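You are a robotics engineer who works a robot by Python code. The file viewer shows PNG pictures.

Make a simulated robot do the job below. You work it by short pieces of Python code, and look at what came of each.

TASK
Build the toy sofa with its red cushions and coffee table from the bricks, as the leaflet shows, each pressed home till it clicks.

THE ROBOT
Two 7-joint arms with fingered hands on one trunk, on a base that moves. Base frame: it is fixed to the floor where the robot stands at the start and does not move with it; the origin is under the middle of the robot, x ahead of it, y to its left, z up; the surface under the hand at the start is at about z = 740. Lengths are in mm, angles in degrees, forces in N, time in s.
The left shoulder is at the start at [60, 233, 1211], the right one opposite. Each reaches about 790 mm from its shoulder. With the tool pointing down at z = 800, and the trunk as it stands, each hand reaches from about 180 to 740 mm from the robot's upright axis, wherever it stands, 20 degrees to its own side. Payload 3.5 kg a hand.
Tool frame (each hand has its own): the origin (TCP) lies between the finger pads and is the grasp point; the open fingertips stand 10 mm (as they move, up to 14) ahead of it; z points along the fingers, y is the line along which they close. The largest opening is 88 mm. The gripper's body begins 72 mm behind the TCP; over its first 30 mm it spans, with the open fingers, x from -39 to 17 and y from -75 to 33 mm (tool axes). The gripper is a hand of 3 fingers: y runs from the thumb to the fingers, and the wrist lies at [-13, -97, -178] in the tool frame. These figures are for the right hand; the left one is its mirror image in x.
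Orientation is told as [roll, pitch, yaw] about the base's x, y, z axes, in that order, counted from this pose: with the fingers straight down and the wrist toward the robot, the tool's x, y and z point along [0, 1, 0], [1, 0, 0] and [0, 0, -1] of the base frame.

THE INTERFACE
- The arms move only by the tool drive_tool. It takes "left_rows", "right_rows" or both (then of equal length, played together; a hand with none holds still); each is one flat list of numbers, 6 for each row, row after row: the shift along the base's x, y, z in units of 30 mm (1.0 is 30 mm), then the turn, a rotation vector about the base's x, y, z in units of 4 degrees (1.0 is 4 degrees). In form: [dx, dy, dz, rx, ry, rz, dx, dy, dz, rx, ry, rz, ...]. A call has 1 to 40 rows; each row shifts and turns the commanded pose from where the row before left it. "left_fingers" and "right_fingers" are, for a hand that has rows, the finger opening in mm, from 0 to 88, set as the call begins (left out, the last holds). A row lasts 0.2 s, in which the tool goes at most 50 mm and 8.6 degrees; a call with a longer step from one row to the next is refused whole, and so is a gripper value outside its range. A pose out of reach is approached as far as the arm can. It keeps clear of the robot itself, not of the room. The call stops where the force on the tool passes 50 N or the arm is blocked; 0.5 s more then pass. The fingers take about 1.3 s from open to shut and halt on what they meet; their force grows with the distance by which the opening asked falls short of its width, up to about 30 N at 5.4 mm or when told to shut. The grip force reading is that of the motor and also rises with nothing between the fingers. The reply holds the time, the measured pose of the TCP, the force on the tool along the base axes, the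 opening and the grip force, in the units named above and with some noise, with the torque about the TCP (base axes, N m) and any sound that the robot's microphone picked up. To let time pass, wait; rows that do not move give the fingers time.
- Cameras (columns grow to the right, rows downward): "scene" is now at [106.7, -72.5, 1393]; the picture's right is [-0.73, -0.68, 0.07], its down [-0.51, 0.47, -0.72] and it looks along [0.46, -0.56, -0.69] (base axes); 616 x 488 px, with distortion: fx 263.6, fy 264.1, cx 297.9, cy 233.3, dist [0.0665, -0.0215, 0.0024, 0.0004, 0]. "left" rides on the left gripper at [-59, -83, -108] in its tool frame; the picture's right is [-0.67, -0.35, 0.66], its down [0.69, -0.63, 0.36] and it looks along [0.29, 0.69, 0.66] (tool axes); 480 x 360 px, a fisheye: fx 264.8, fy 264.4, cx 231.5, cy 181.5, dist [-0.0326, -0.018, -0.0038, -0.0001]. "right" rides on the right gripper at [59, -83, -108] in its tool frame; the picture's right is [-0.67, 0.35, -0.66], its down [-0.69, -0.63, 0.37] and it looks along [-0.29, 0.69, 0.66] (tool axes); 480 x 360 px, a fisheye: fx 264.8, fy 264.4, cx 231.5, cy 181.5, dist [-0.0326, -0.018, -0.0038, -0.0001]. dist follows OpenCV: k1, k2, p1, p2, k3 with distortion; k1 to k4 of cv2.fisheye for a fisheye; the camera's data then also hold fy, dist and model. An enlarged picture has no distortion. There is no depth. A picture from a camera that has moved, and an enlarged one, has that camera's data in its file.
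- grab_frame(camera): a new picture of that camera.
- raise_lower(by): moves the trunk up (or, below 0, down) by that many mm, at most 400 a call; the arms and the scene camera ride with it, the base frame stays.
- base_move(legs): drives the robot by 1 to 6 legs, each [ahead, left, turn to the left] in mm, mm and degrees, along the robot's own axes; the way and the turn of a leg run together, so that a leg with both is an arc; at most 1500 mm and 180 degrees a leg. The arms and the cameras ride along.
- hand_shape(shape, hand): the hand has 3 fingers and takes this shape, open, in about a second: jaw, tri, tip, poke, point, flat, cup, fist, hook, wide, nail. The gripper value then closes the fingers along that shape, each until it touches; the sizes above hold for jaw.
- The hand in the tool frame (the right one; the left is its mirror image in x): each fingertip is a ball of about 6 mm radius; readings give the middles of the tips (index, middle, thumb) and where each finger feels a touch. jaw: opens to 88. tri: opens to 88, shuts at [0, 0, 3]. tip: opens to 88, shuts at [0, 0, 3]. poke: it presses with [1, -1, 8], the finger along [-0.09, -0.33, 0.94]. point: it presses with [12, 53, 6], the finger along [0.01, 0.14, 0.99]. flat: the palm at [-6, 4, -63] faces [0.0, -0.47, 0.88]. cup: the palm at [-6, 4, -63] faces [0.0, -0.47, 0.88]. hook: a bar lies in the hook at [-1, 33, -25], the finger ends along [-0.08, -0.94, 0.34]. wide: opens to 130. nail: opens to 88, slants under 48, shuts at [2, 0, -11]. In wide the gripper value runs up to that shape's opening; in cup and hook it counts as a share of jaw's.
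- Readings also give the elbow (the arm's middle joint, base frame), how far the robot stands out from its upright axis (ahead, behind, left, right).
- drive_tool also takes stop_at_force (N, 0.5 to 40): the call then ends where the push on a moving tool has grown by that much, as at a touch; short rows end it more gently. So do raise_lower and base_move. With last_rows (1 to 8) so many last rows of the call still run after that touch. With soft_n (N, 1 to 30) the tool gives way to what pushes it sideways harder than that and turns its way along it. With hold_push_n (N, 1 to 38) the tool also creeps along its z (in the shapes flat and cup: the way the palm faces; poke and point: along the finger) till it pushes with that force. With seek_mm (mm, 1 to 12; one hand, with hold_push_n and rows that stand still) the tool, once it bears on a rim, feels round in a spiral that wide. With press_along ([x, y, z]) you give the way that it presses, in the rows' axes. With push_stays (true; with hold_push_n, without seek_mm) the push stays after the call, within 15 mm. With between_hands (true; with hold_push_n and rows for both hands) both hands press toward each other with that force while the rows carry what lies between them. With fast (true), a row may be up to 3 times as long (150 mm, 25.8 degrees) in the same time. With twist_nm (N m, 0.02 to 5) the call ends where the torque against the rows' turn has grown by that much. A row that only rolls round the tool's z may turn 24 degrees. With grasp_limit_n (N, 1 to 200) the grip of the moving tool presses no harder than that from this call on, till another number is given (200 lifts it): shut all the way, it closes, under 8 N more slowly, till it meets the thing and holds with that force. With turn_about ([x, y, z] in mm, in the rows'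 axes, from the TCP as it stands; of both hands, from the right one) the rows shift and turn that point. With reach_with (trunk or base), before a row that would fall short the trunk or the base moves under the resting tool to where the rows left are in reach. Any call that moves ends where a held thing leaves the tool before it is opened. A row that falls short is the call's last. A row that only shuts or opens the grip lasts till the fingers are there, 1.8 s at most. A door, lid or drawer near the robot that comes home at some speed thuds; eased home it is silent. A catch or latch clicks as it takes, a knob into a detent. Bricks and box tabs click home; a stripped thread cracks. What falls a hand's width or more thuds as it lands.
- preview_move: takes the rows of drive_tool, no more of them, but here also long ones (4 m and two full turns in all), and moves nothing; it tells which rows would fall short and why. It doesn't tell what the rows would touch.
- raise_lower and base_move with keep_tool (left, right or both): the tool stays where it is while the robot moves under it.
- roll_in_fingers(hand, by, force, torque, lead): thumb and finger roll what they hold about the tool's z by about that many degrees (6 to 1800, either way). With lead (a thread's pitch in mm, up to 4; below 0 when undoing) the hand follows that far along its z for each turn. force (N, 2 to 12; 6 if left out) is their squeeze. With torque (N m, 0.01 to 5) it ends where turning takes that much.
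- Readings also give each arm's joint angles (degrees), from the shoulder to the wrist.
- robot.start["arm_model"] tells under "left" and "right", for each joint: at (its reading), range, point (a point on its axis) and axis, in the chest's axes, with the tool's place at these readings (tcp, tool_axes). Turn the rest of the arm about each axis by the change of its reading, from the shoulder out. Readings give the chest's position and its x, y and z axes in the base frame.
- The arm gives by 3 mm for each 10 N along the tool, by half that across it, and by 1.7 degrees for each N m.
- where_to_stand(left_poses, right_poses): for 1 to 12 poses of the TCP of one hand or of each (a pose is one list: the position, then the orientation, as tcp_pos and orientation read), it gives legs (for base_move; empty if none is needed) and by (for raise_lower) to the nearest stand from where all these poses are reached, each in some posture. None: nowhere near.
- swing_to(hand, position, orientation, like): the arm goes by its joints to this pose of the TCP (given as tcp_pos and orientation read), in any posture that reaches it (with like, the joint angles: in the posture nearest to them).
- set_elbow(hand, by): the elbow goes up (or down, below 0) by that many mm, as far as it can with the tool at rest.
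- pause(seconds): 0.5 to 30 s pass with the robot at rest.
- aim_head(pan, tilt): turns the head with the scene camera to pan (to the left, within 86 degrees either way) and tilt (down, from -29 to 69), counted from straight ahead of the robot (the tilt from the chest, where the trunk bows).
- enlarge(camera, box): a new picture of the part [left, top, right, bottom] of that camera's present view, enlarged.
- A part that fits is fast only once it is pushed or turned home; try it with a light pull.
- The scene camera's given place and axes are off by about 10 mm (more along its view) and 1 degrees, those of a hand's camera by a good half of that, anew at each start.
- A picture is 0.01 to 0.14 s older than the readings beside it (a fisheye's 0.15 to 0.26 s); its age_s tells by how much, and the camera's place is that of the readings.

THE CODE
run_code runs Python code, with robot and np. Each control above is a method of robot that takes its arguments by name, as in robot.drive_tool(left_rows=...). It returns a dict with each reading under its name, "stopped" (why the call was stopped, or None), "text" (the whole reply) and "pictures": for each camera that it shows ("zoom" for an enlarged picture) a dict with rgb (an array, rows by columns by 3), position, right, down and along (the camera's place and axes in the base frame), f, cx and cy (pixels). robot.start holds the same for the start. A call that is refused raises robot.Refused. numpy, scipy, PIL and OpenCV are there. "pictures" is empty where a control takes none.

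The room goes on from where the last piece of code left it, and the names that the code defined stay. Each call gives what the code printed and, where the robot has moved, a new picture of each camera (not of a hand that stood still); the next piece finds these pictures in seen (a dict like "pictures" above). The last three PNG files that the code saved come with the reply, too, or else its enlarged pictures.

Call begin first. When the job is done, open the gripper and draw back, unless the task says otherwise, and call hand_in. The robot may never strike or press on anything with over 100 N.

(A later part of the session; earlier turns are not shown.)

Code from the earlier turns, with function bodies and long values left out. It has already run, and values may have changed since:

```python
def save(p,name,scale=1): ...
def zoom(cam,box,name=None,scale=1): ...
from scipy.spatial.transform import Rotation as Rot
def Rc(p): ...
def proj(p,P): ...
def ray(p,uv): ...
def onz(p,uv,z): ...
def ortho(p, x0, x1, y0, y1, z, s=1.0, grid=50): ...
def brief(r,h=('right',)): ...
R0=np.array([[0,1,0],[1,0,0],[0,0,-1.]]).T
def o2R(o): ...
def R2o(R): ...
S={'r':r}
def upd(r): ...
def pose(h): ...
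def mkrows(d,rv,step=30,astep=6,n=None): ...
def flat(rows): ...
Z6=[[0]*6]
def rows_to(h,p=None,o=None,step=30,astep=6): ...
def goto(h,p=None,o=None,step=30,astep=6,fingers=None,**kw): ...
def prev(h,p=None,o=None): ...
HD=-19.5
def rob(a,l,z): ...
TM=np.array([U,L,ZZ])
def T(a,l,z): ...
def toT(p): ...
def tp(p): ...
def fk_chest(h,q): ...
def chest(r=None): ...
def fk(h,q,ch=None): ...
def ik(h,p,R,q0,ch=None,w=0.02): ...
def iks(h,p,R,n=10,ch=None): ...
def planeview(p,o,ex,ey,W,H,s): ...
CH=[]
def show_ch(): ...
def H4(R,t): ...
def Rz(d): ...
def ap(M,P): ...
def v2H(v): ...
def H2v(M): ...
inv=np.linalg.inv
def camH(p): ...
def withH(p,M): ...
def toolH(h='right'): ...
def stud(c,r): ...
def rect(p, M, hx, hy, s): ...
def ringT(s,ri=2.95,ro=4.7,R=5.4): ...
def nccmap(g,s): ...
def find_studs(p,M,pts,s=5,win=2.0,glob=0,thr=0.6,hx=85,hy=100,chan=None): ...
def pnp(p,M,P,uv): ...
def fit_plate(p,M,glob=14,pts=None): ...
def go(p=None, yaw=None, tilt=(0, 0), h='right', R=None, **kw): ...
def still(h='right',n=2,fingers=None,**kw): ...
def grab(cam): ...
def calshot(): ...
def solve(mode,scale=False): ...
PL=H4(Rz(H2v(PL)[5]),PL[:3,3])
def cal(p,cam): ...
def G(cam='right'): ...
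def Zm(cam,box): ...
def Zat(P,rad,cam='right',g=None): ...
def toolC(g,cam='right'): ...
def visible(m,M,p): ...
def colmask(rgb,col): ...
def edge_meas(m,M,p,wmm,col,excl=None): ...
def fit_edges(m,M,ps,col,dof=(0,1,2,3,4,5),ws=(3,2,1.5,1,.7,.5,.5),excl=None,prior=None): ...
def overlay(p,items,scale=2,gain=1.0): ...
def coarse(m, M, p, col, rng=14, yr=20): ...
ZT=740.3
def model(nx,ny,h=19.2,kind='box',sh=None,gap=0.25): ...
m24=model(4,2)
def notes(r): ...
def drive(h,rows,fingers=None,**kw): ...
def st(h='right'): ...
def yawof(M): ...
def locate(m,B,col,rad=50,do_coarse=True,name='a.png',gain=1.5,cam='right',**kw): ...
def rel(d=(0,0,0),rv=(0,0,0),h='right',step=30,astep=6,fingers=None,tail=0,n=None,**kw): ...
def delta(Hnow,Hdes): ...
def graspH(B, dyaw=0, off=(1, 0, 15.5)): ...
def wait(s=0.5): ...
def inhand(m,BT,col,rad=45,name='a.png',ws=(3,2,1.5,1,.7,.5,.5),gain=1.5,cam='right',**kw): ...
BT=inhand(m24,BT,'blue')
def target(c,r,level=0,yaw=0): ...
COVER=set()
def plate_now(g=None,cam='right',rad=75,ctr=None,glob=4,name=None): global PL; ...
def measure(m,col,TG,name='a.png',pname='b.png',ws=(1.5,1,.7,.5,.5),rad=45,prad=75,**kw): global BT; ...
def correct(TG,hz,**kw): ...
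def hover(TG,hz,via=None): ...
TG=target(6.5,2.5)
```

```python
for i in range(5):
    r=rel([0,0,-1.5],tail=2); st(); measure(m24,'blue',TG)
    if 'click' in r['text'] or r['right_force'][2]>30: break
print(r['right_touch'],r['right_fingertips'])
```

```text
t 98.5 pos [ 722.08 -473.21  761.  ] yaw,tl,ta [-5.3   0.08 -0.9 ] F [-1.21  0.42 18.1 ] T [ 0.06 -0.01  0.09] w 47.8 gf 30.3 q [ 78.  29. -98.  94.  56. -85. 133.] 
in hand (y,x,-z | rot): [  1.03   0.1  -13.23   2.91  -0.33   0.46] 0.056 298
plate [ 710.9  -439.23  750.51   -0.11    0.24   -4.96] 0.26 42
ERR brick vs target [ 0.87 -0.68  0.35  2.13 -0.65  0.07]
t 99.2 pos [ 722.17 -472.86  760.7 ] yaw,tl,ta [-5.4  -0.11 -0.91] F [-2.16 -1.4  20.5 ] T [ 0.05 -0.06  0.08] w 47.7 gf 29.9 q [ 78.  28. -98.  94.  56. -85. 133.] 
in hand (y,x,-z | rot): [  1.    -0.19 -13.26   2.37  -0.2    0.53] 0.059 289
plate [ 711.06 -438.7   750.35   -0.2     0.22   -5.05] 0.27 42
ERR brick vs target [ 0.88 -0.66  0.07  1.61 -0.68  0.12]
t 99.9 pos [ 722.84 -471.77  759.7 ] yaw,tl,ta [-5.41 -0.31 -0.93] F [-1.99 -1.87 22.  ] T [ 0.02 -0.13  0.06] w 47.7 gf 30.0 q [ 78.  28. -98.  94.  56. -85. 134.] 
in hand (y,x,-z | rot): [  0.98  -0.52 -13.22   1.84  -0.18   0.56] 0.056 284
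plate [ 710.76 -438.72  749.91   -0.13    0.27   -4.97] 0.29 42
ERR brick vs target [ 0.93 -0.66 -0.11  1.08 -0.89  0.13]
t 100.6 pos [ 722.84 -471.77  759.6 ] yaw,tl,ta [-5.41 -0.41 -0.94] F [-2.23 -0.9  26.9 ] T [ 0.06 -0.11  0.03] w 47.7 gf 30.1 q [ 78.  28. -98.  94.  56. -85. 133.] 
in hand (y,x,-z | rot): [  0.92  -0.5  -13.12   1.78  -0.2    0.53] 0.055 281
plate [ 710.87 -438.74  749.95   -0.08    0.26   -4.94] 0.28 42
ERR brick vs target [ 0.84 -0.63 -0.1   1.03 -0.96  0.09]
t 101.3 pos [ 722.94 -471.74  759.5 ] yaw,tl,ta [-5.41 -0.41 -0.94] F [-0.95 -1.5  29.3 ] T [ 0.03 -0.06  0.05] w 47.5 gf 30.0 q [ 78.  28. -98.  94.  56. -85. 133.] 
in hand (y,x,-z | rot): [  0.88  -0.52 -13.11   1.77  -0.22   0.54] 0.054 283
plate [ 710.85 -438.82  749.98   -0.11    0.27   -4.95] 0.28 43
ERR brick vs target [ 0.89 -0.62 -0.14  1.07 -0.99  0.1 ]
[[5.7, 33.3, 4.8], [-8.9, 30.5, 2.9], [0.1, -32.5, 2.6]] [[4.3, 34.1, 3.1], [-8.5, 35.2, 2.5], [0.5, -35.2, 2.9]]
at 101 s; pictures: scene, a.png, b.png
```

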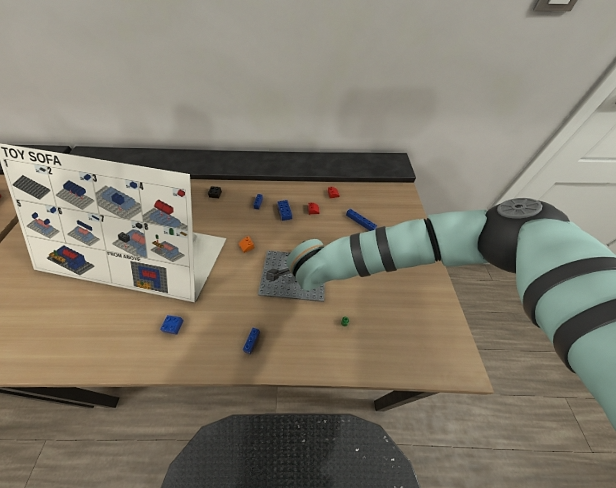

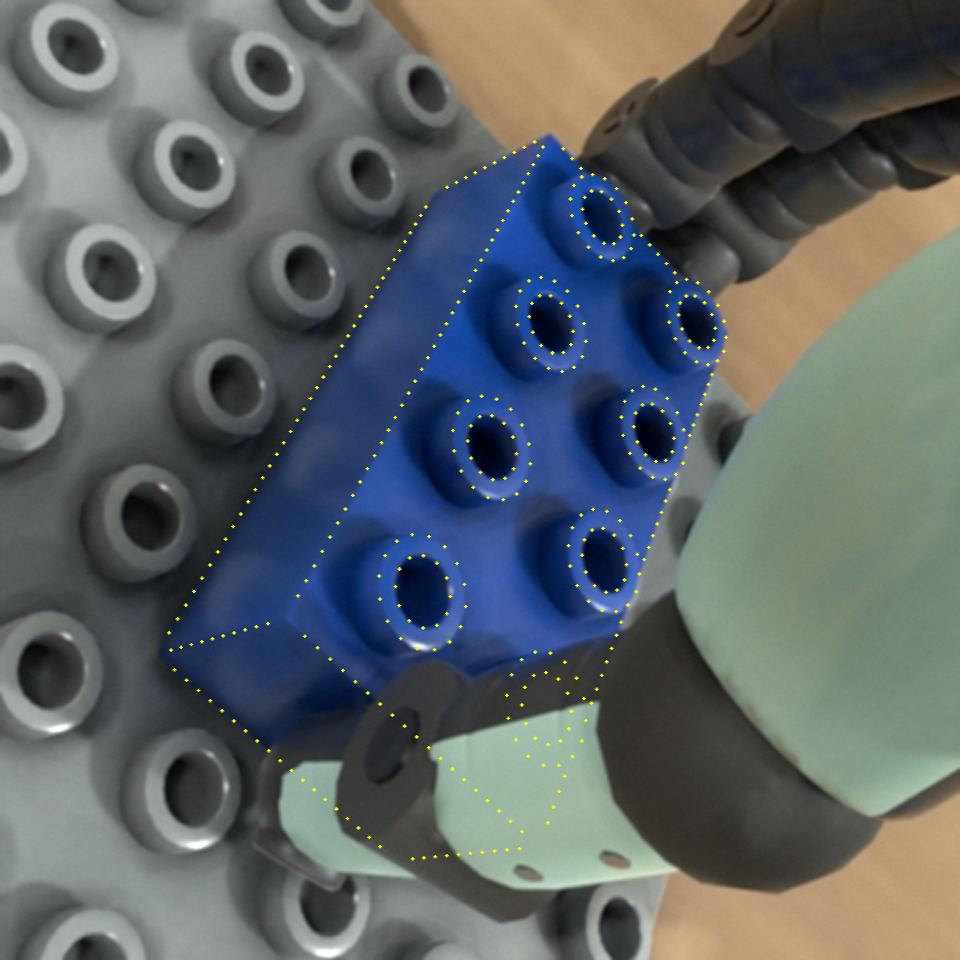

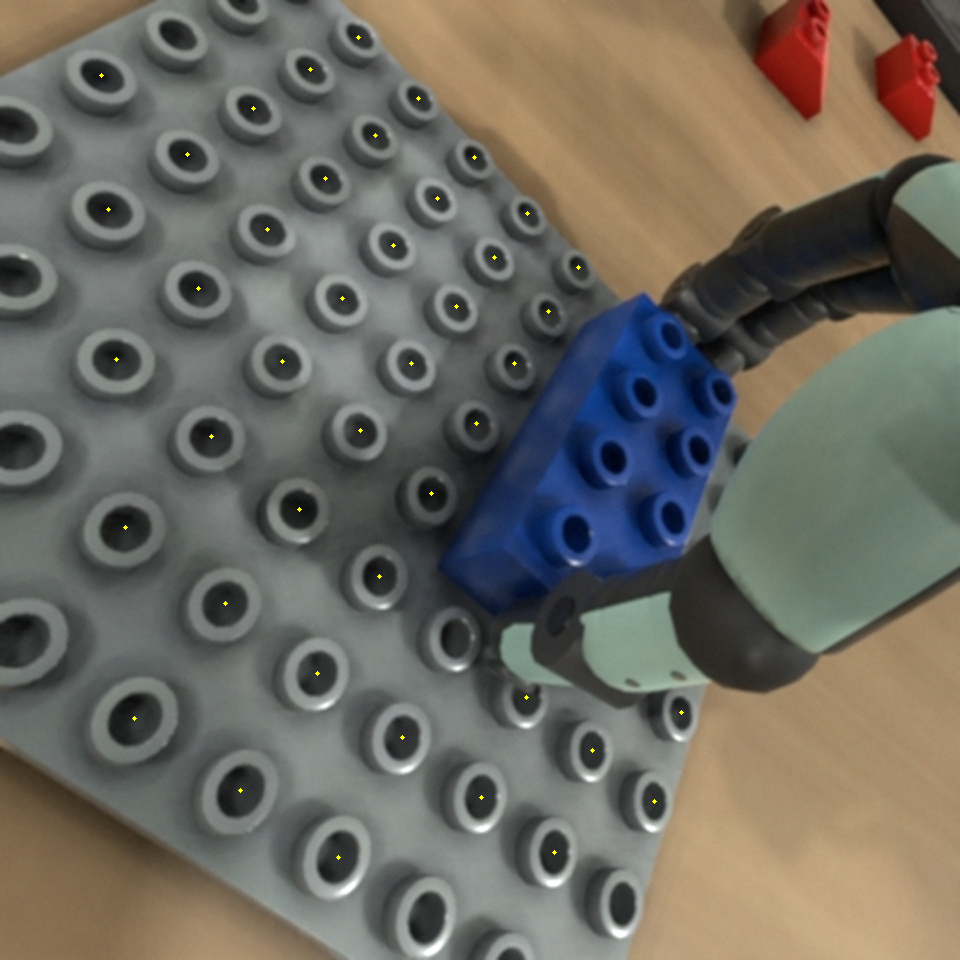

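```python
print([k for k in r.keys()])
rel([0,0,11],tail=2,step=4); st(); measure(m24,'blue',TG)
still(n=4,fingers=80); st()
rel([0,0,25],step=10); wait(); st()
def check(m,col,TG,name='a.png',rad=45,ws=(2,1.5,1,.7,.5,.5),gain=1.5,prad=75):
    g=G(); M=plate_now(g,rad=prad,ctr=ap(PL,TG[:3,3]*.5)); z=Zat(ap(M@TG,[0,0,10]),rad,'right',g)
    B6,e,n=fit_edges(m,M@TG,z,col,ws=ws); E=H2v(inv(M@TG)@B6)
    B3,e3,n3=fit_edges(m,M@TG,z,col,ws=ws,dof=(2,3,4))
    print('placed brick vs target',E,round(e,3),n,'| z,tilt only',H2v(inv(M@TG)@B3),round(e3,3),n3)
    save(overlay(z,[(m,M@TG)],2,gain),name); S['M']=M; S['Ht']=toolC(g); S['g']=g
    return E
check(m24,'blue',TG)
```

```text
['stopped', 'text', 't', 'left_tcp_pos', 'left_orientation', 'left_force', 'left_mean force', 'left_torque', 'left_grip_width', 'left_gripper_force', 'left_shape', 'left_fingertips', 'left_joint angles', 'left_elbow', 'right_tcp_pos', 'right_orientation', 'right_force', 'right_mean force', 'right_torque', 'right_grip_width', 'right_gripper_force', 'right_shape', 'right_fingertips', 'right_touch', 'right_joint angles', 'right_elbow', "right joints allow a turn about the tool's z of", 'trunk travel left (down, up)', 'robot x, y, heading', 'stands out', 'chest position', 'chest axes', 'head pan, tilt', 'pictures']
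t 102.4 pos [ 722.39 -472.89  759.7 ] yaw,tl,ta [-5.3  -0.01 -1.  ] F [-0.03 -0.22  5.6 ] T [ 0.02 -0.09  0.01] w 47.7 gf 29.9 q [ 78.  29. -98.  94.  57. -85. 133.] 
in hand (y,x,-z | rot): [  0.85   0.14 -13.74   1.86  -0.67   0.43] 0.057 284
plate [ 711.4  -439.04  749.89   -0.18    0.28   -5.02] 0.26 42
ERR brick vs target [ 0.8  -0.6  -0.09  1.04 -0.93  0.03]
t 105.2 pos [ 724.3  -473.48  761.  ] yaw,tl,ta [-5.5   0.3  -1.08] F [-0.61  0.53 -0.3 ] T [-0.03 -0.01  0.  ] w 81.3 gf 0.0 q [ 78.  29. -98.  95.  57. -86. 134.] 
t 106.8 pos [ 721.71 -473.97  782.8 ] yaw,tl,ta [-5.5   0.2  -1.09] F [0.25 0.19 0.8 ] T [0. 0. 0.] w 81.3 gf 0.1 q [ 80.  30. -96.  98.  60. -88. 134.] 
plate [ 709.46 -438.95  750.91   -0.12    0.28   -5.02] 0.27 40
placed brick vs target [ 0.47 -0.39  0.02  0.99 -0.76  0.02] 0.057 312 | z,tilt only [ 0.13  0.33  0.61  1.95 -0.78 -0.  ] 0.087 233
at 107 s; pictures: scene, right, b.png, a.png
```

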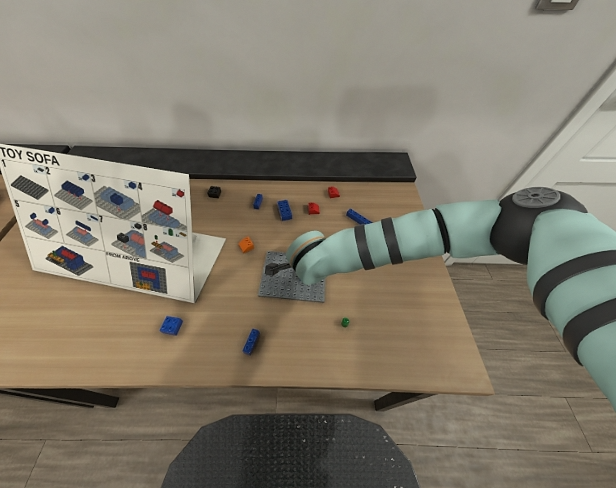

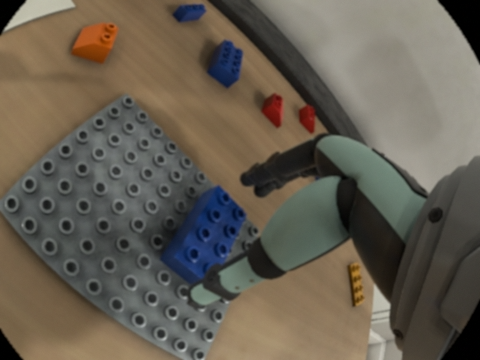

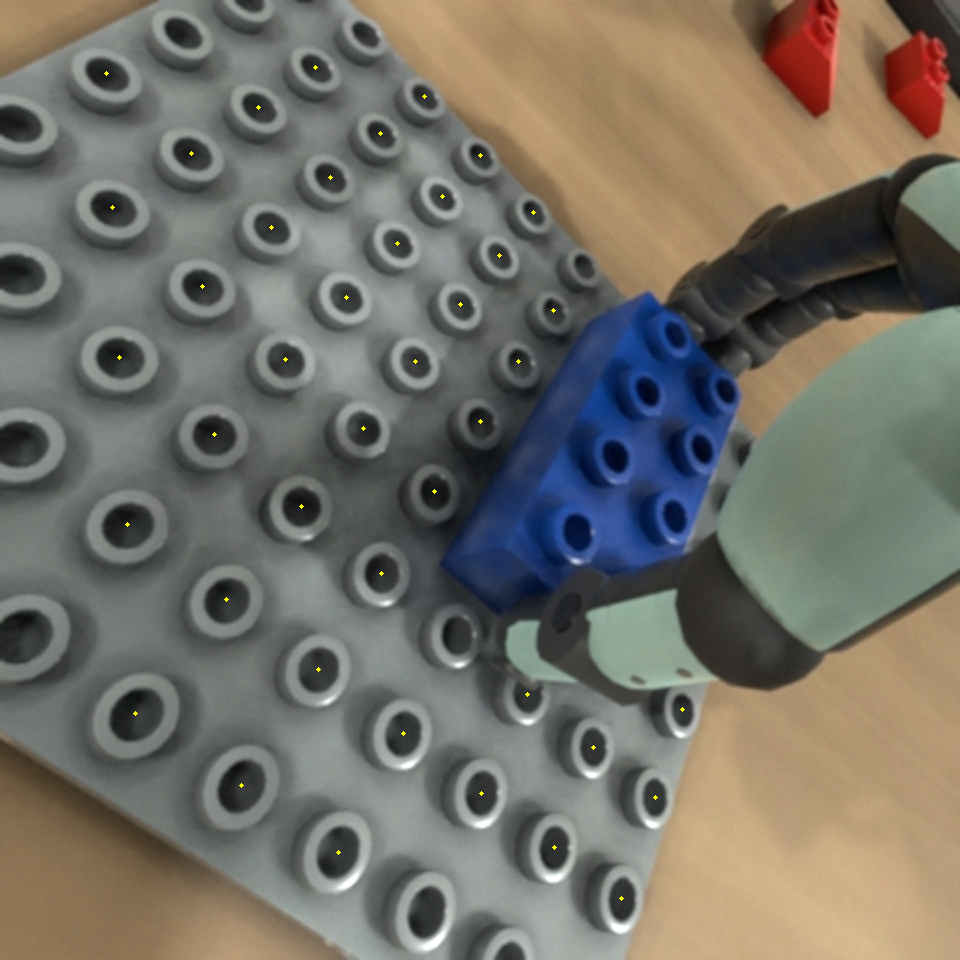

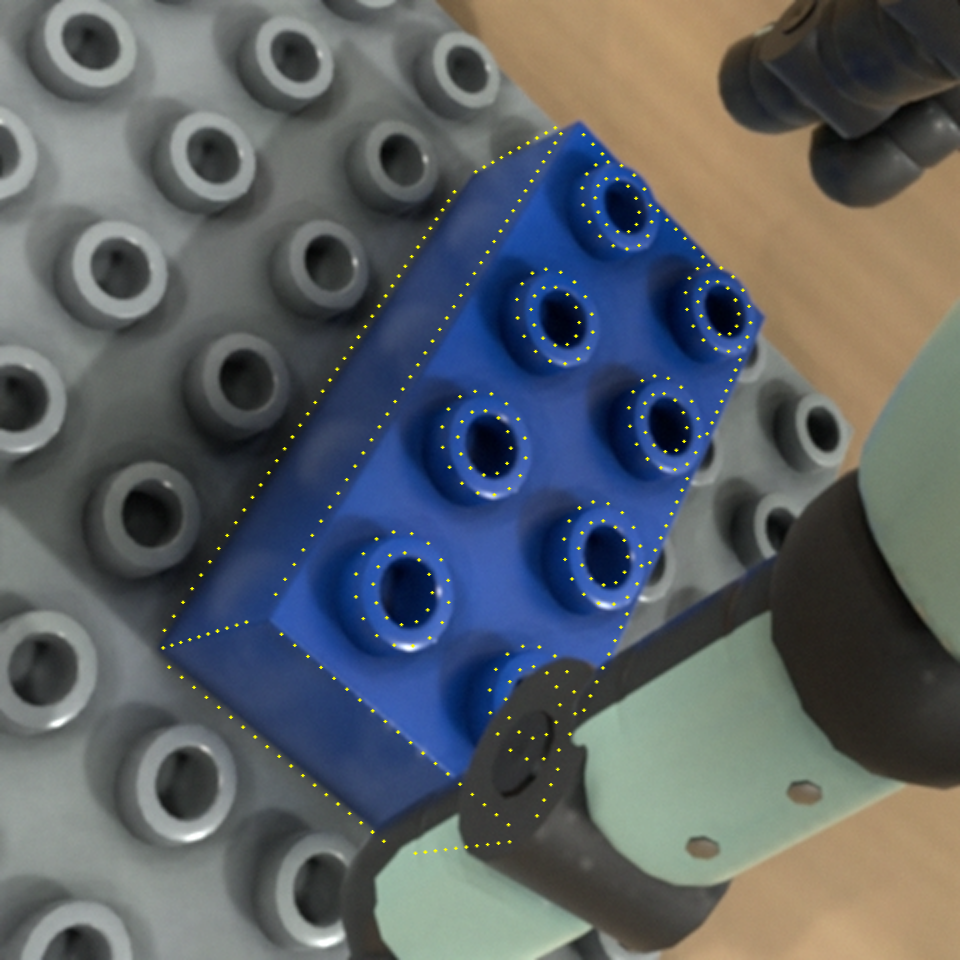

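```python
rel([0,0,12]); still(n=1,fingers=0); wait(); 
def press_at(Pp,ztop,F=28,clear=5,yaw=None):
    # Pp: point in plate frame under the TCP; ztop: top of studs there in plate frame
    g=G(); M=plate_now(g); Ht=toolC(g)
    R=Rz(yawof(M)+(0 if yaw is None else yaw))@R0
    d,rv=delta(Ht,H4(R,ap(M,[Pp[0],Pp[1],ztop+9+clear])))
    rel([d[0],d[1],0],rv,step=15); rel([0,0,d[2]],step=8,tail=1); st()
    r=rel([0,0,-(clear+6+F*0.55)],step=1.2,stop_at_force=F); st(); print(r.get('right_touch'))
    return r
r=press_at([16+12,-32+3],19.2,F=28)
```

```text
plate [ 710.48 -439.8   751.74   -0.16    0.28   -5.01] 0.26 55
t 115.3 pos [ 734.54 -470.07  783.5 ] yaw,tl,ta [-5.   -0.09 -0.11] F [-0.42  0.28  0.8 ] T [ 0.    0.   -0.04] w 0.1 gf 29.9 q [ 80.  30. -95.  95.  59. -85. 131.] 
   >> heard: click
   >> stopped in row 23 (right hand): the force on the tool changed by as much as was asked; the commanded pose now lies on the row's line, as far along as the tool got
t 120.6 pos [ 738.95 -470.52  774.  ] yaw,tl,ta [-5.   -0.1  -0.01] F [-0.72 -0.36  5.9 ] T [ 0.02  0.05 -0.01] w 0.1 gf 30.4 q [ 79.  30. -96.  93.  57. -83. 130.] stopped in row 23 (right hand): the force on the tool changed by as much as was asked; the commanded pose now lies on the row's line, as far along as the tool got
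[None, [-4.9, -6.7, 2.0], None]
at 121 s; pictures: scene, right, 230_zoom.png
```

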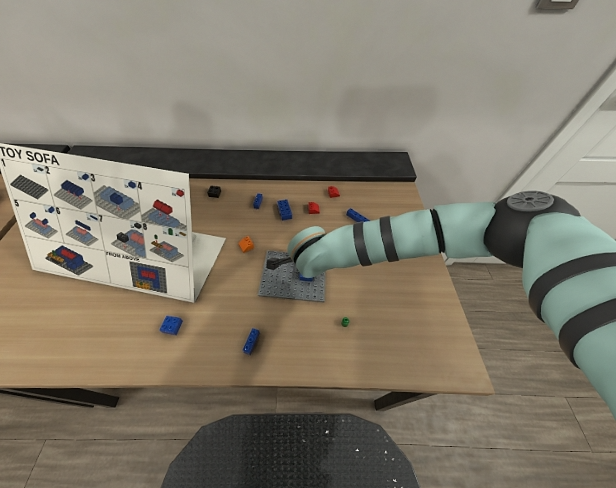

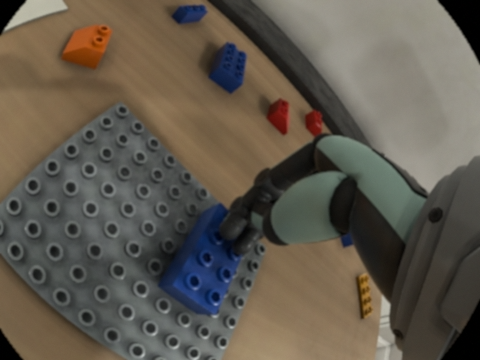

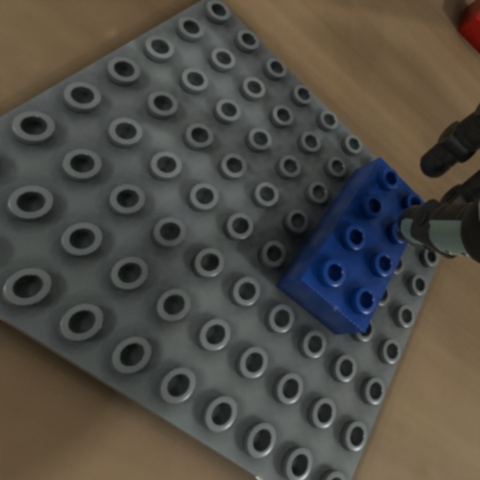

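```python
rel([-12,-3,25],step=10); still(n=1,fingers=88); wait(1); st()
COVER|={(c,r) for c in (6,7) for r in range(1,5)}
check(m24,'blue',TG)
```

```text
t 127.9 pos [ 727.61 -473.26  796.8 ] yaw,tl,ta [-5.   -0.09 -0.11] F [0.47 0.48 0.5 ] T [ 0.03  0.   -0.03] w 82.6 gf 0.1 q [ 81.  32. -95.  99.  60. -88. 133.] 
plate [ 708.38 -439.17  750.99   -0.15    0.26   -5.03] 0.24 41
placed brick vs target [ 0.39 -0.3  -0.72 -0.08 -0.29  0.11] 0.052 345 | z,tilt only [ 0.01  0.03 -0.2   0.16 -0.04  0.  ] 0.059 306
at 128 s; pictures: scene, right, a.png
```

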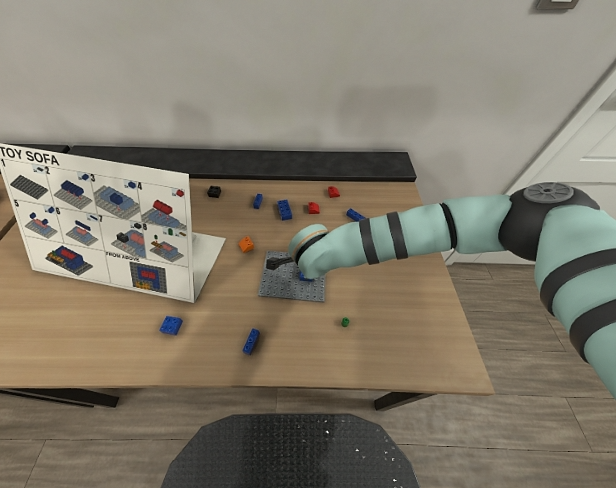

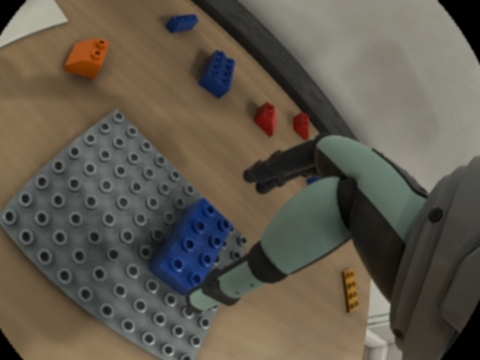

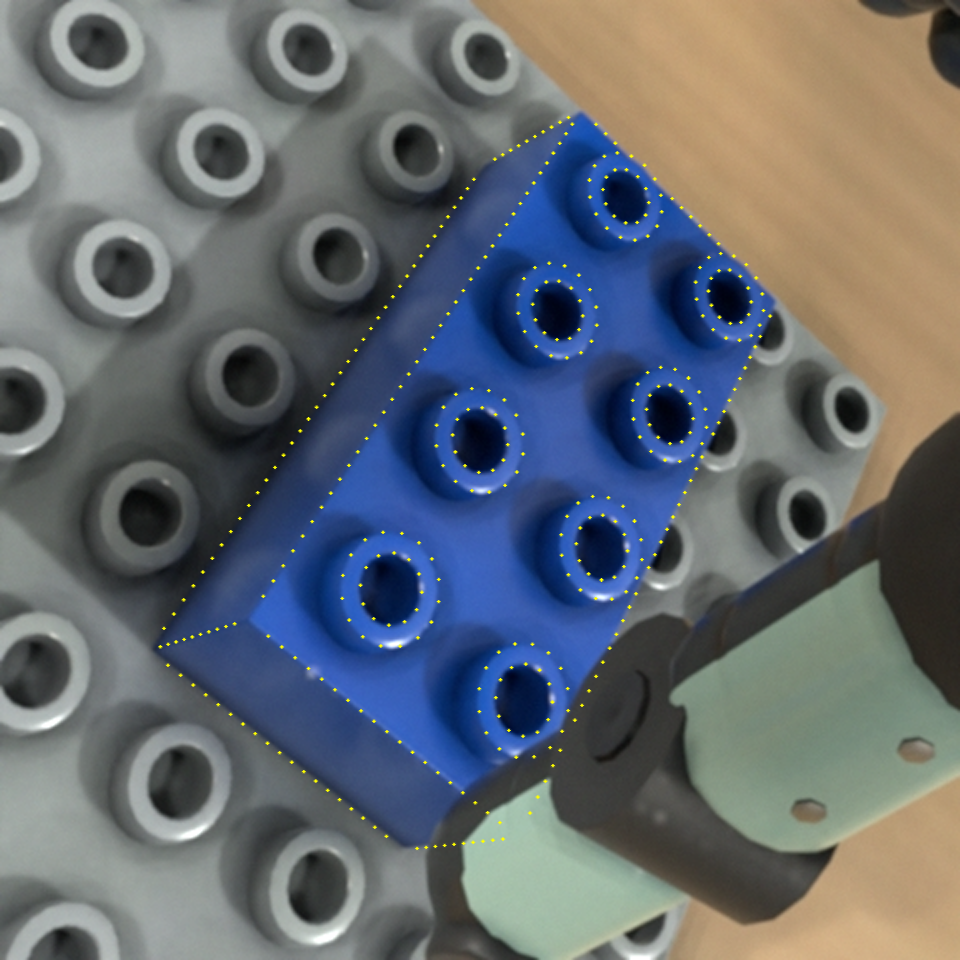

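```python
CHT=np.array([[-c[0][0],toT(c[1])[0],c[1][2],np.degrees(np.arcsin(-c[2][2,0]))] for c in CH]); print(CHT)
CP=[np.polyfit(CHT[:,0],CHT[:,k],2) for k in (1,2,3)]
def chest_at(dn,a=None,l=None,hd=None):
    x,y,h=S['r']['robot x, y, heading']; b=np.array([x,y,0]) if a is None else T(a,l,0); h=h if hd is None else hd+HD
    f,zc,pit=[np.polyval(c,dn) for c in CP]
    return b+Rz(h)@[f,0,zc],Rz(h)@Rot.from_euler('y',pit,degrees=True).as_matrix()
print(chest_at(234),chest())
for nm,P,y in [('2x4',(937,-405,757),13),('1x3',(968,-320,757),-5),('red1',(942,-490,757),5),('red1',(942,-490,757),95),('red2',(1012,-555,757),10),('blk',(1008,-180,757),0),('1x6',(895,-630,757),45)]:
    for dn in (150,100,50,10):
        s=iks('right',T(*P),TM.T@Rz(y)@R0,2,chest_at(dn))
        q,e,m=ik('right',T(*P),TM.T@Rz(y)@R0,np.array([80,20,-80,60,50,-70,100]),chest_at(dn))
        print(nm,y,dn,q.round(),round(e,1),round(m))
```

```text
[[ 264.      4.06 1187.2     5.74]
 [ 184.     32.28 1106.1    11.17]
 [ 104.     70.01 1014.2    18.68]
 [ 234.     13.01 1157.7     7.53]]
(array([  82.42, -497.77, 1157.91]), array([[ 0.94,  0.32,  0.12],
       [-0.32,  0.95, -0.04],
       [-0.13,  0.  ,  0.99]])) (array([  82. , -498.5, 1156.9]), array([[ 0.94,  0.33,  0.12],
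       [-0.32,  0.95, -0.04],
       [-0.13, -0.  ,  0.99]]))
2x4 13 150 [ 87.  11. -64.  39.  64. -60.  57.] 0.0 34
2x4 13 100 [ 92.  21. -60.  60.  66. -77.  69.] 0.0 44
2x4 13 50 [100.  28. -56.  73.  73. -92.  78.] 0.0 51
2x4 13 10 [ 104.   28.  -45.   81.   77. -109.   84.] 0.0 51
1x3 -5 150 [ 96.  -8. -78.  11.  65. -50.  75.] 44.3 9
1x3 -5 100 [107.  -7. -66.  11.  65. -64.  74.] 18.7 9
1x3 -5 50 [115.  -1. -53.  24.  61. -85.  81.] 0.0 22
1x3 -5 10 [ 116.    4.  -40.   43.   59. -107.   91.] 0.0 27
red1 5 150 [ 80.  24. -59.  54.  59. -69.  66.] 0.0 47
red1 5 100 [ 86.  32. -57.  71.  66. -83.  76.] 0.0 55
red1 5 50 [ 98.  41. -59.  83.  76. -92.  85.] 0.0 61
red1 5 10 [ 105.   44.  -52.   90.   84. -106.   91.] 0.0 54
red1 95 150 [  95.   15. -112.   11.  -35.   75.   64.] 35.0 9
red1 95 100 [102.  19. -82.  11. 161. -90. -62.] 11.0 3
red1 95 50 [ 100.   28.  -36.   39.  122. -106.  -34.] 0.0 37
red1 95 10 [ 103.   32.  -28.   54.  123. -116.  -17.] 0.0 41
red2 10 150 [ 89.  14. -48.  11.  70. -47.  19.] 8.1 9
red2 10 100 [ 88.  28. -44.  45.  66. -70.  42.] 0.0 43
red2 10 50 [ 95.  39. -47.  63.  74. -82.  55.] 0.0 61
red2 10 10 [102.  45. -44.  73.  80. -94.  62.] 0.0 68
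blk 0 150 [ 97. -13. -82.  11.  55. -36.  81.] 133.1 9
blk 0 100 [108. -12. -78.  11.  62. -44.  78.] 104.6 9
blk 0 50 [121. -11. -83.  11.  76. -53.  76.] 80.1 9
blk 0 10 [131. -10. -73.  11.  75. -63.  76.] 64.5 9
1x6 45 150 [ 70.  50. -57.  69.  99. -55.  -3.] 0.0 65
1x6 45 100 [ 65.  49. -30.  83.  92. -79.  10.] 0.0 61
1x6 45 50 [ 73.  59. -29.  94.  99. -85.  21.] 0.0 50
1x6 45 10 [ 87.  72. -38. 100. 109. -82.  26.] 0.0 44
at 128 s; pictures: none, as the robot has not moved
```

```python
def fingers(w,h='right',**kw):
    for i in range(5):
        w0=S['r'][h+'_grip_width']; r=drive(h,Z6,w,**kw)
        if abs(r[h+'_grip_width']-w)<1.5 or r[h+'_gripper_force']>4: break
    return r
def trunk_to(dn,**kw):
    r=upd(robot.raise_lower(by=float(dn+S['r']['trunk travel left (down, up)'][0]),**kw)); notes(r); show_ch(); return r
go((760,-470,850),0)
trunk_to(100,keep_tool='right'); st()
B=H4(Rz(13),[930,-405,ZT])
go((930,-405,810),13,fingers=88); wait(); st()
B,B6=locate(m24,B,'blue')
```

```text
[-100.0, 355.0] [  73.11    0.54 1006.3 ] 19.238430345379186 [590.0, 263.0, 574.0, 389.0] [558.93 -59.22 985.1 ] [ 756.62 -471.59  850.2 ]
t 132.1 pos [ 756.62 -471.59  850.2 ] yaw,tl,ta [-0.3 -0.3  0.3] F [-0.16 -0.16 -0.4 ] T [ 0.02 -0.    0.  ] w 82.6 gf 0.2 q [ 114.   50.  -83.  119.   92. -102.  131.] 
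t 134.5 pos [ 931.12 -403.85  808.4 ] yaw,tl,ta [13.    0.15 -0.24] F [-0.31 -0.32  0.4 ] T [-0.02 -0.01 -0.01] w 82.6 gf 0.0 q [105.  28. -75.  65.  81. -75.  75.] 
located [ 925.85 -409.27  740.3     0.      0.     15.18] 0.097 271 6dof [ 926.56 -409.66  739.18   -0.24   -0.26   15.25] 0.047 369
at 134 s; pictures: scene, right, left, a.png
```

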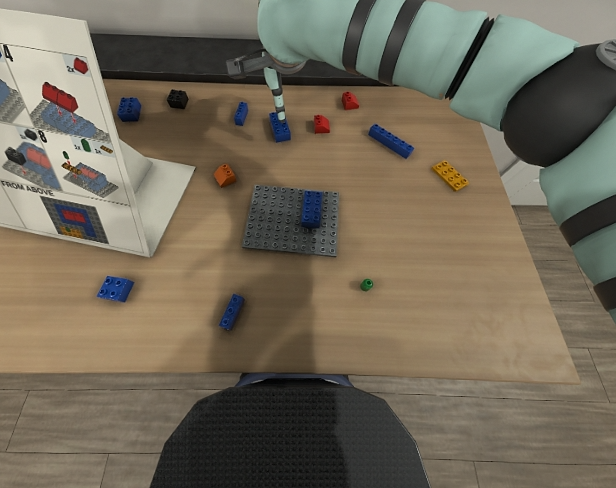

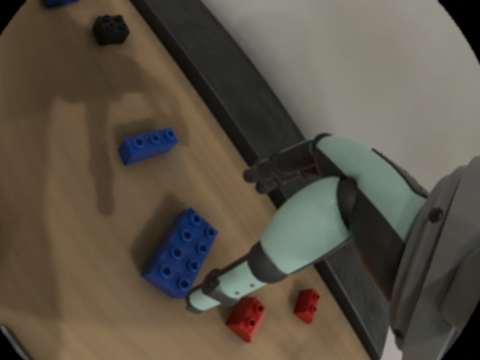

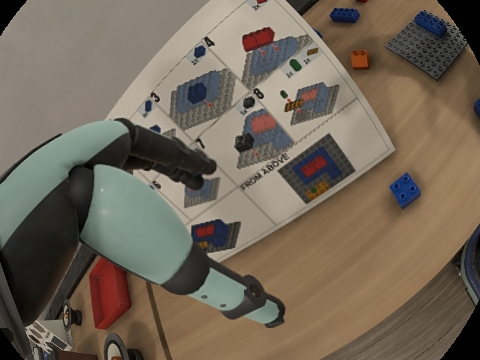

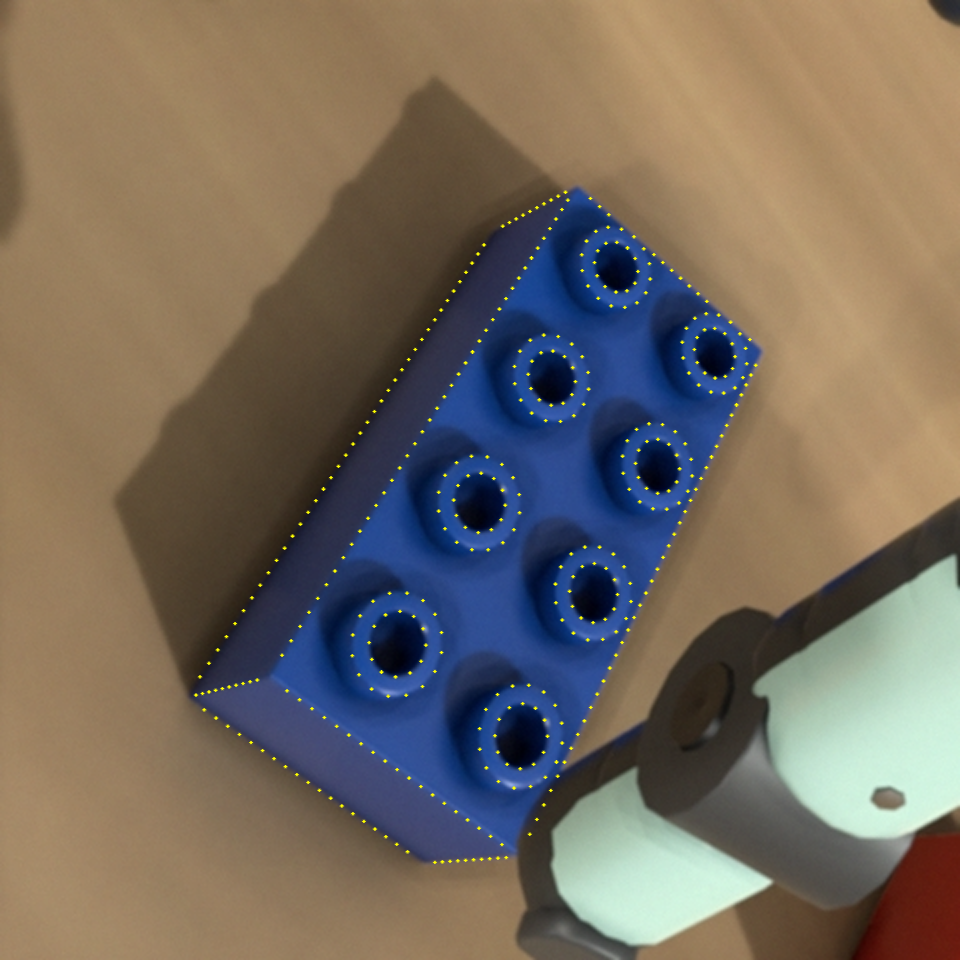

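```python
print(S['r']['right_fingertips']); fingers(70); print(S['r']['right_fingertips'],S['r']['right_grip_width']); fingers(88); print(S['r']['right_fingertips'],S['r']['right_grip_width'])
def approach(m,B6,col,dyaw=0,off=(1,0,17.5),mid=12,rad=50,gain=1.5,tol=0.8):
    d,rv=delta(toolC(S['z']),graspH(B6,dyaw,off))
    rel([d[0],d[1],0],rv,step=15); r=rel([0,0,d[2]+mid],step=8,stop_at_force=4); wait()
    for i in range(3):
        B,B6=locate(m,B6,col,do_coarse=False,rad=rad,gain=gain)
        d,rv=delta(toolC(S['z']),graspH(B6,dyaw,off)); print('  to go',d,rv)
        if r['stopped'] or (i>0 and np.abs(d).max()<tol): break
        if i<2: r=rel(d,rv,step=4,tail=2); wait()
    st(); return B6
B6=approach(m24,B6,'blue')
```

```text
[[4.8, 48.1, 2.9], [-8.6, 50.2, 3.1], [0.5, -50.6, 1.5]]
[[4.8, 40.9, 2.6], [-9.4, 41.0, 3.8], [-0.3, -41.1, 2.6]] 69.7
[[5.3, 50.1, 1.8], [-8.6, 48.7, 3.5], [0.1, -49.5, 1.3]] 83.5
located [ 927.22 -409.56  739.19   -0.24   -0.26   15.2 ] 0.065 295 6dof [ 927.02 -409.47  739.48   -0.23   -0.29   15.23] 0.055 309
  to go [ -0.54  -0.14 -11.62] [-0.   -0.08 -0.08]
located [ 927.29 -408.8   739.48   -0.23   -0.29   15.19] 0.067 275 6dof [ 926.95 -408.71  739.8    -0.2    -0.03   15.14] 0.057 288
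  to go [-0.33  0.13 -0.01] [ 0.05 -0.22 -0.14]
t 147.7 pos [ 927.16 -407.37  757.6 ] yaw,tl,ta [15.4   0.1  -0.03] F [-1.06  0.9  -1.2 ] T [ 0.03  0.03 -0.01] w 83.6 gf 0.1 q [100.  27. -77.  65.  75. -68.  74.]
at 148 s; pictures: scene, right, a.png
```

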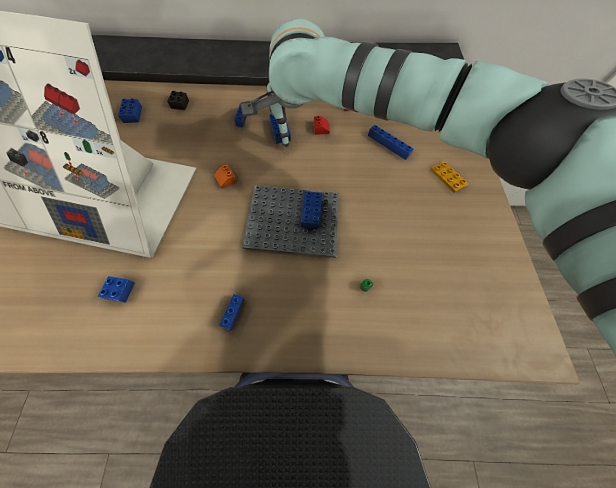

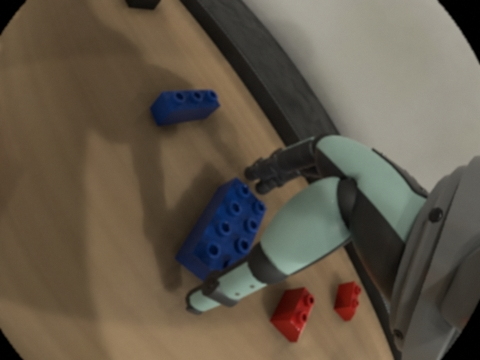

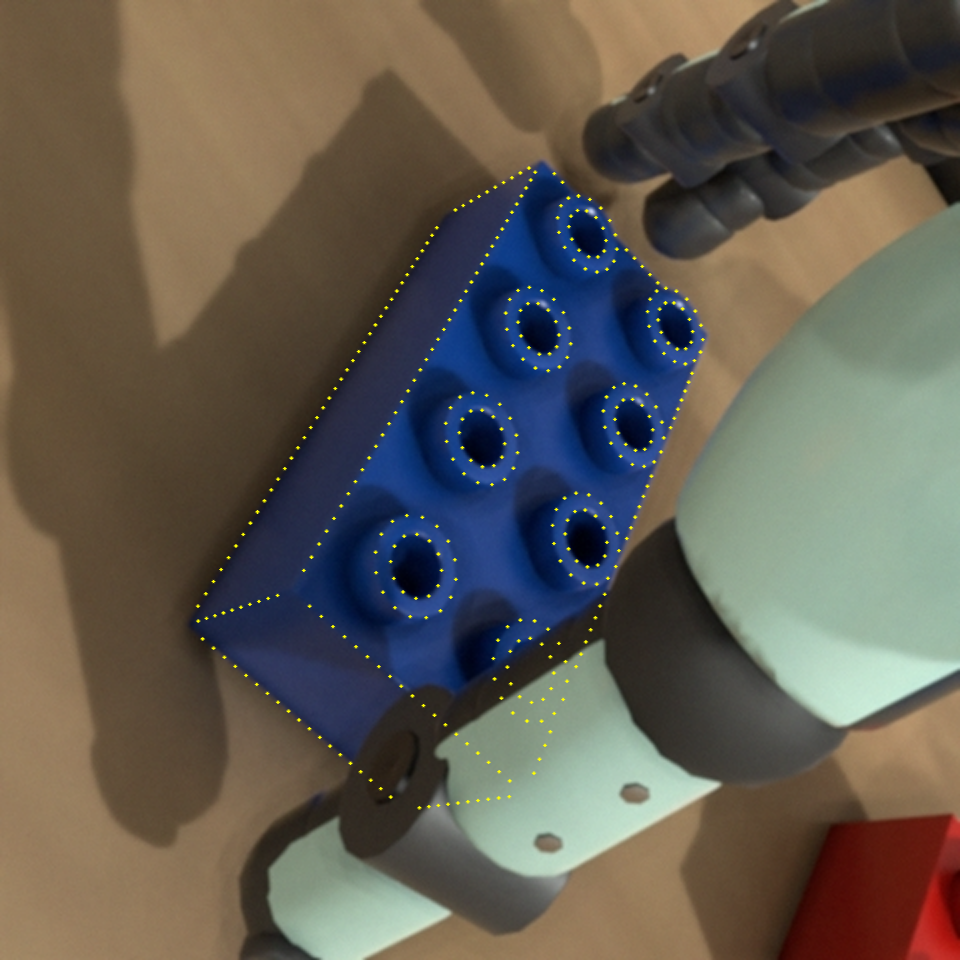

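```python
def grip_lift(m,B6,col,lift=45,rad=45,gain=1.5,**kw):
    global BT
    BT=inv(toolC(S['z']))@B6
    r=drive('right',Z6,0,**kw); wait(1.0); st(); print(S['r'].get('right_touch'),S['r']['right_fingertips'])
    rel([0,0,lift],step=10); wait(); st()
    BT=inhand(m,BT,col,rad=rad,gain=gain)
BIAS=np.array([0.6,-0.5,-0.6])  # fit bias along (tool y, tool x, up)
def correct(TG,hz,side=(0,0),**kw):
    Ht=S['Ht']; b=Ht[:3,1]*BIAS[0]+Ht[:3,0]*BIAS[1]+np.array([0,0,BIAS[2]])
    Hd=S['M']@H4(np.eye(3),[side[0],side[1],hz])@TG@inv(BT); Hd[:3,3]+=b
    d,rv=delta(Ht,Hd); print('  corr',d,rv)
    return rel(d,rv,step=8,tail=2,**kw)
def measure(m,col,TG,name='a.png',pname='b.png',ws=(1.5,1,.7,.5,.5),rad=45,prad=75,**kw):
    global BT
    BT=inhand(m,BT,col,ws=ws,name=name,rad=rad,**kw); g=S['g']; Ht=toolC(g)
    M=plate_now(g,name=pname,rad=prad,ctr=ap(PL,TG[:3,3]*.5))
    Bw=Ht@BT; Bw[:3,3]-=Ht[:3,1]*BIAS[0]+Ht[:3,0]*BIAS[1]+np.array([0,0,BIAS[2]])
    Bp=inv(M)@Bw; E=np.r_[Bp[:3,3]-TG[:3,3],Rot.from_matrix(Bp[:3,:3]@TG[:3,:3].T).as_rotvec(degrees=True)]
    print('ERR (plate axes)',E); S['M']=M; S['Ht']=Ht; S['E']=E
    return E
grip_lift(m24,B6,'blue',lift=55)
TG=target(4.5,2.5)
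hover(TG,45); measure(m24,'blue',TG)
correct(TG,27,side=(0,1.2)); wait(); measure(m24,'blue',TG); st()
```

```text
t 150.6 pos [ 927.16 -407.37  757.7 ] yaw,tl,ta [15.4   0.19 -0.05] F [-0.53 -0.29  1.2 ] T [0.01 0.05 0.01] w 50.0 gf 29.6 q [100.  27. -77.  65.  75. -68.  74.] 
[[4.9, 33.1, 3.4], [-9.2, 34.7, 2.6], [0.3, -30.4, 3.1]] [[4.8, 36.9, 3.8], [-8.6, 37.0, 2.8], [-0.5, -33.5, 3.4]]
t 152.7 pos [ 926.19 -407.61  812.5 ] yaw,tl,ta [15.4   0.1  -0.03] F [ 0.09  0.03 -0.1 ] T [-0.02  0.02 -0.01] w 50.0 gf 30.3 q [104.  29. -74.  68.  81. -75.  74.] 
in hand (y,x,-z | rot): [  3.24  -1.41 -17.79  -1.35  -2.6    0.75] 0.09 174
t 155.0 pos [ 722.14 -439.24  807.4 ] yaw,tl,ta [-5.46  2.16  1.61] F [ 0.4  -1.13  1.  ] T [-0.01  0.01 -0.04] w 48.9 gf 29.6 q [ 112.   41.  -86.  119.   93. -107.  147.] 
in hand (y,x,-z | rot): [  3.08  -1.15 -17.4   -1.32  -0.42  -0.12] 0.049 302
plate [ 710.02 -440.69  751.02   -0.14    0.42   -5.12] 0.25 45
ERR (plate axes) [-1.73  0.74 44.99  0.17  1.59 -0.63]
  corr [  1.14   0.33 -18.07] [-0.3  -1.57  0.63]
in hand (y,x,-z | rot): [  3.    -1.11 -17.35  -1.28  -0.38  -0.11] 0.047 284
plate [ 709.15 -439.15  750.1    -0.14    0.44   -5.01] 0.26 41
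ERR (plate axes) [ 0.65  1.33 28.07  0.16  0.31 -0.09]
t 156.5 pos [ 724.24 -439.77  791.3 ] yaw,tl,ta [-5.02  0.89  1.28] F [-0.63 -0.01 -0.1 ] T [ 0.03 -0.02 -0.01] w 48.9 gf 30.4 q [ 110.   40.  -88.  119.   89. -106.  148.]
at 157 s; pictures: scene, right, a.png, b.png
```

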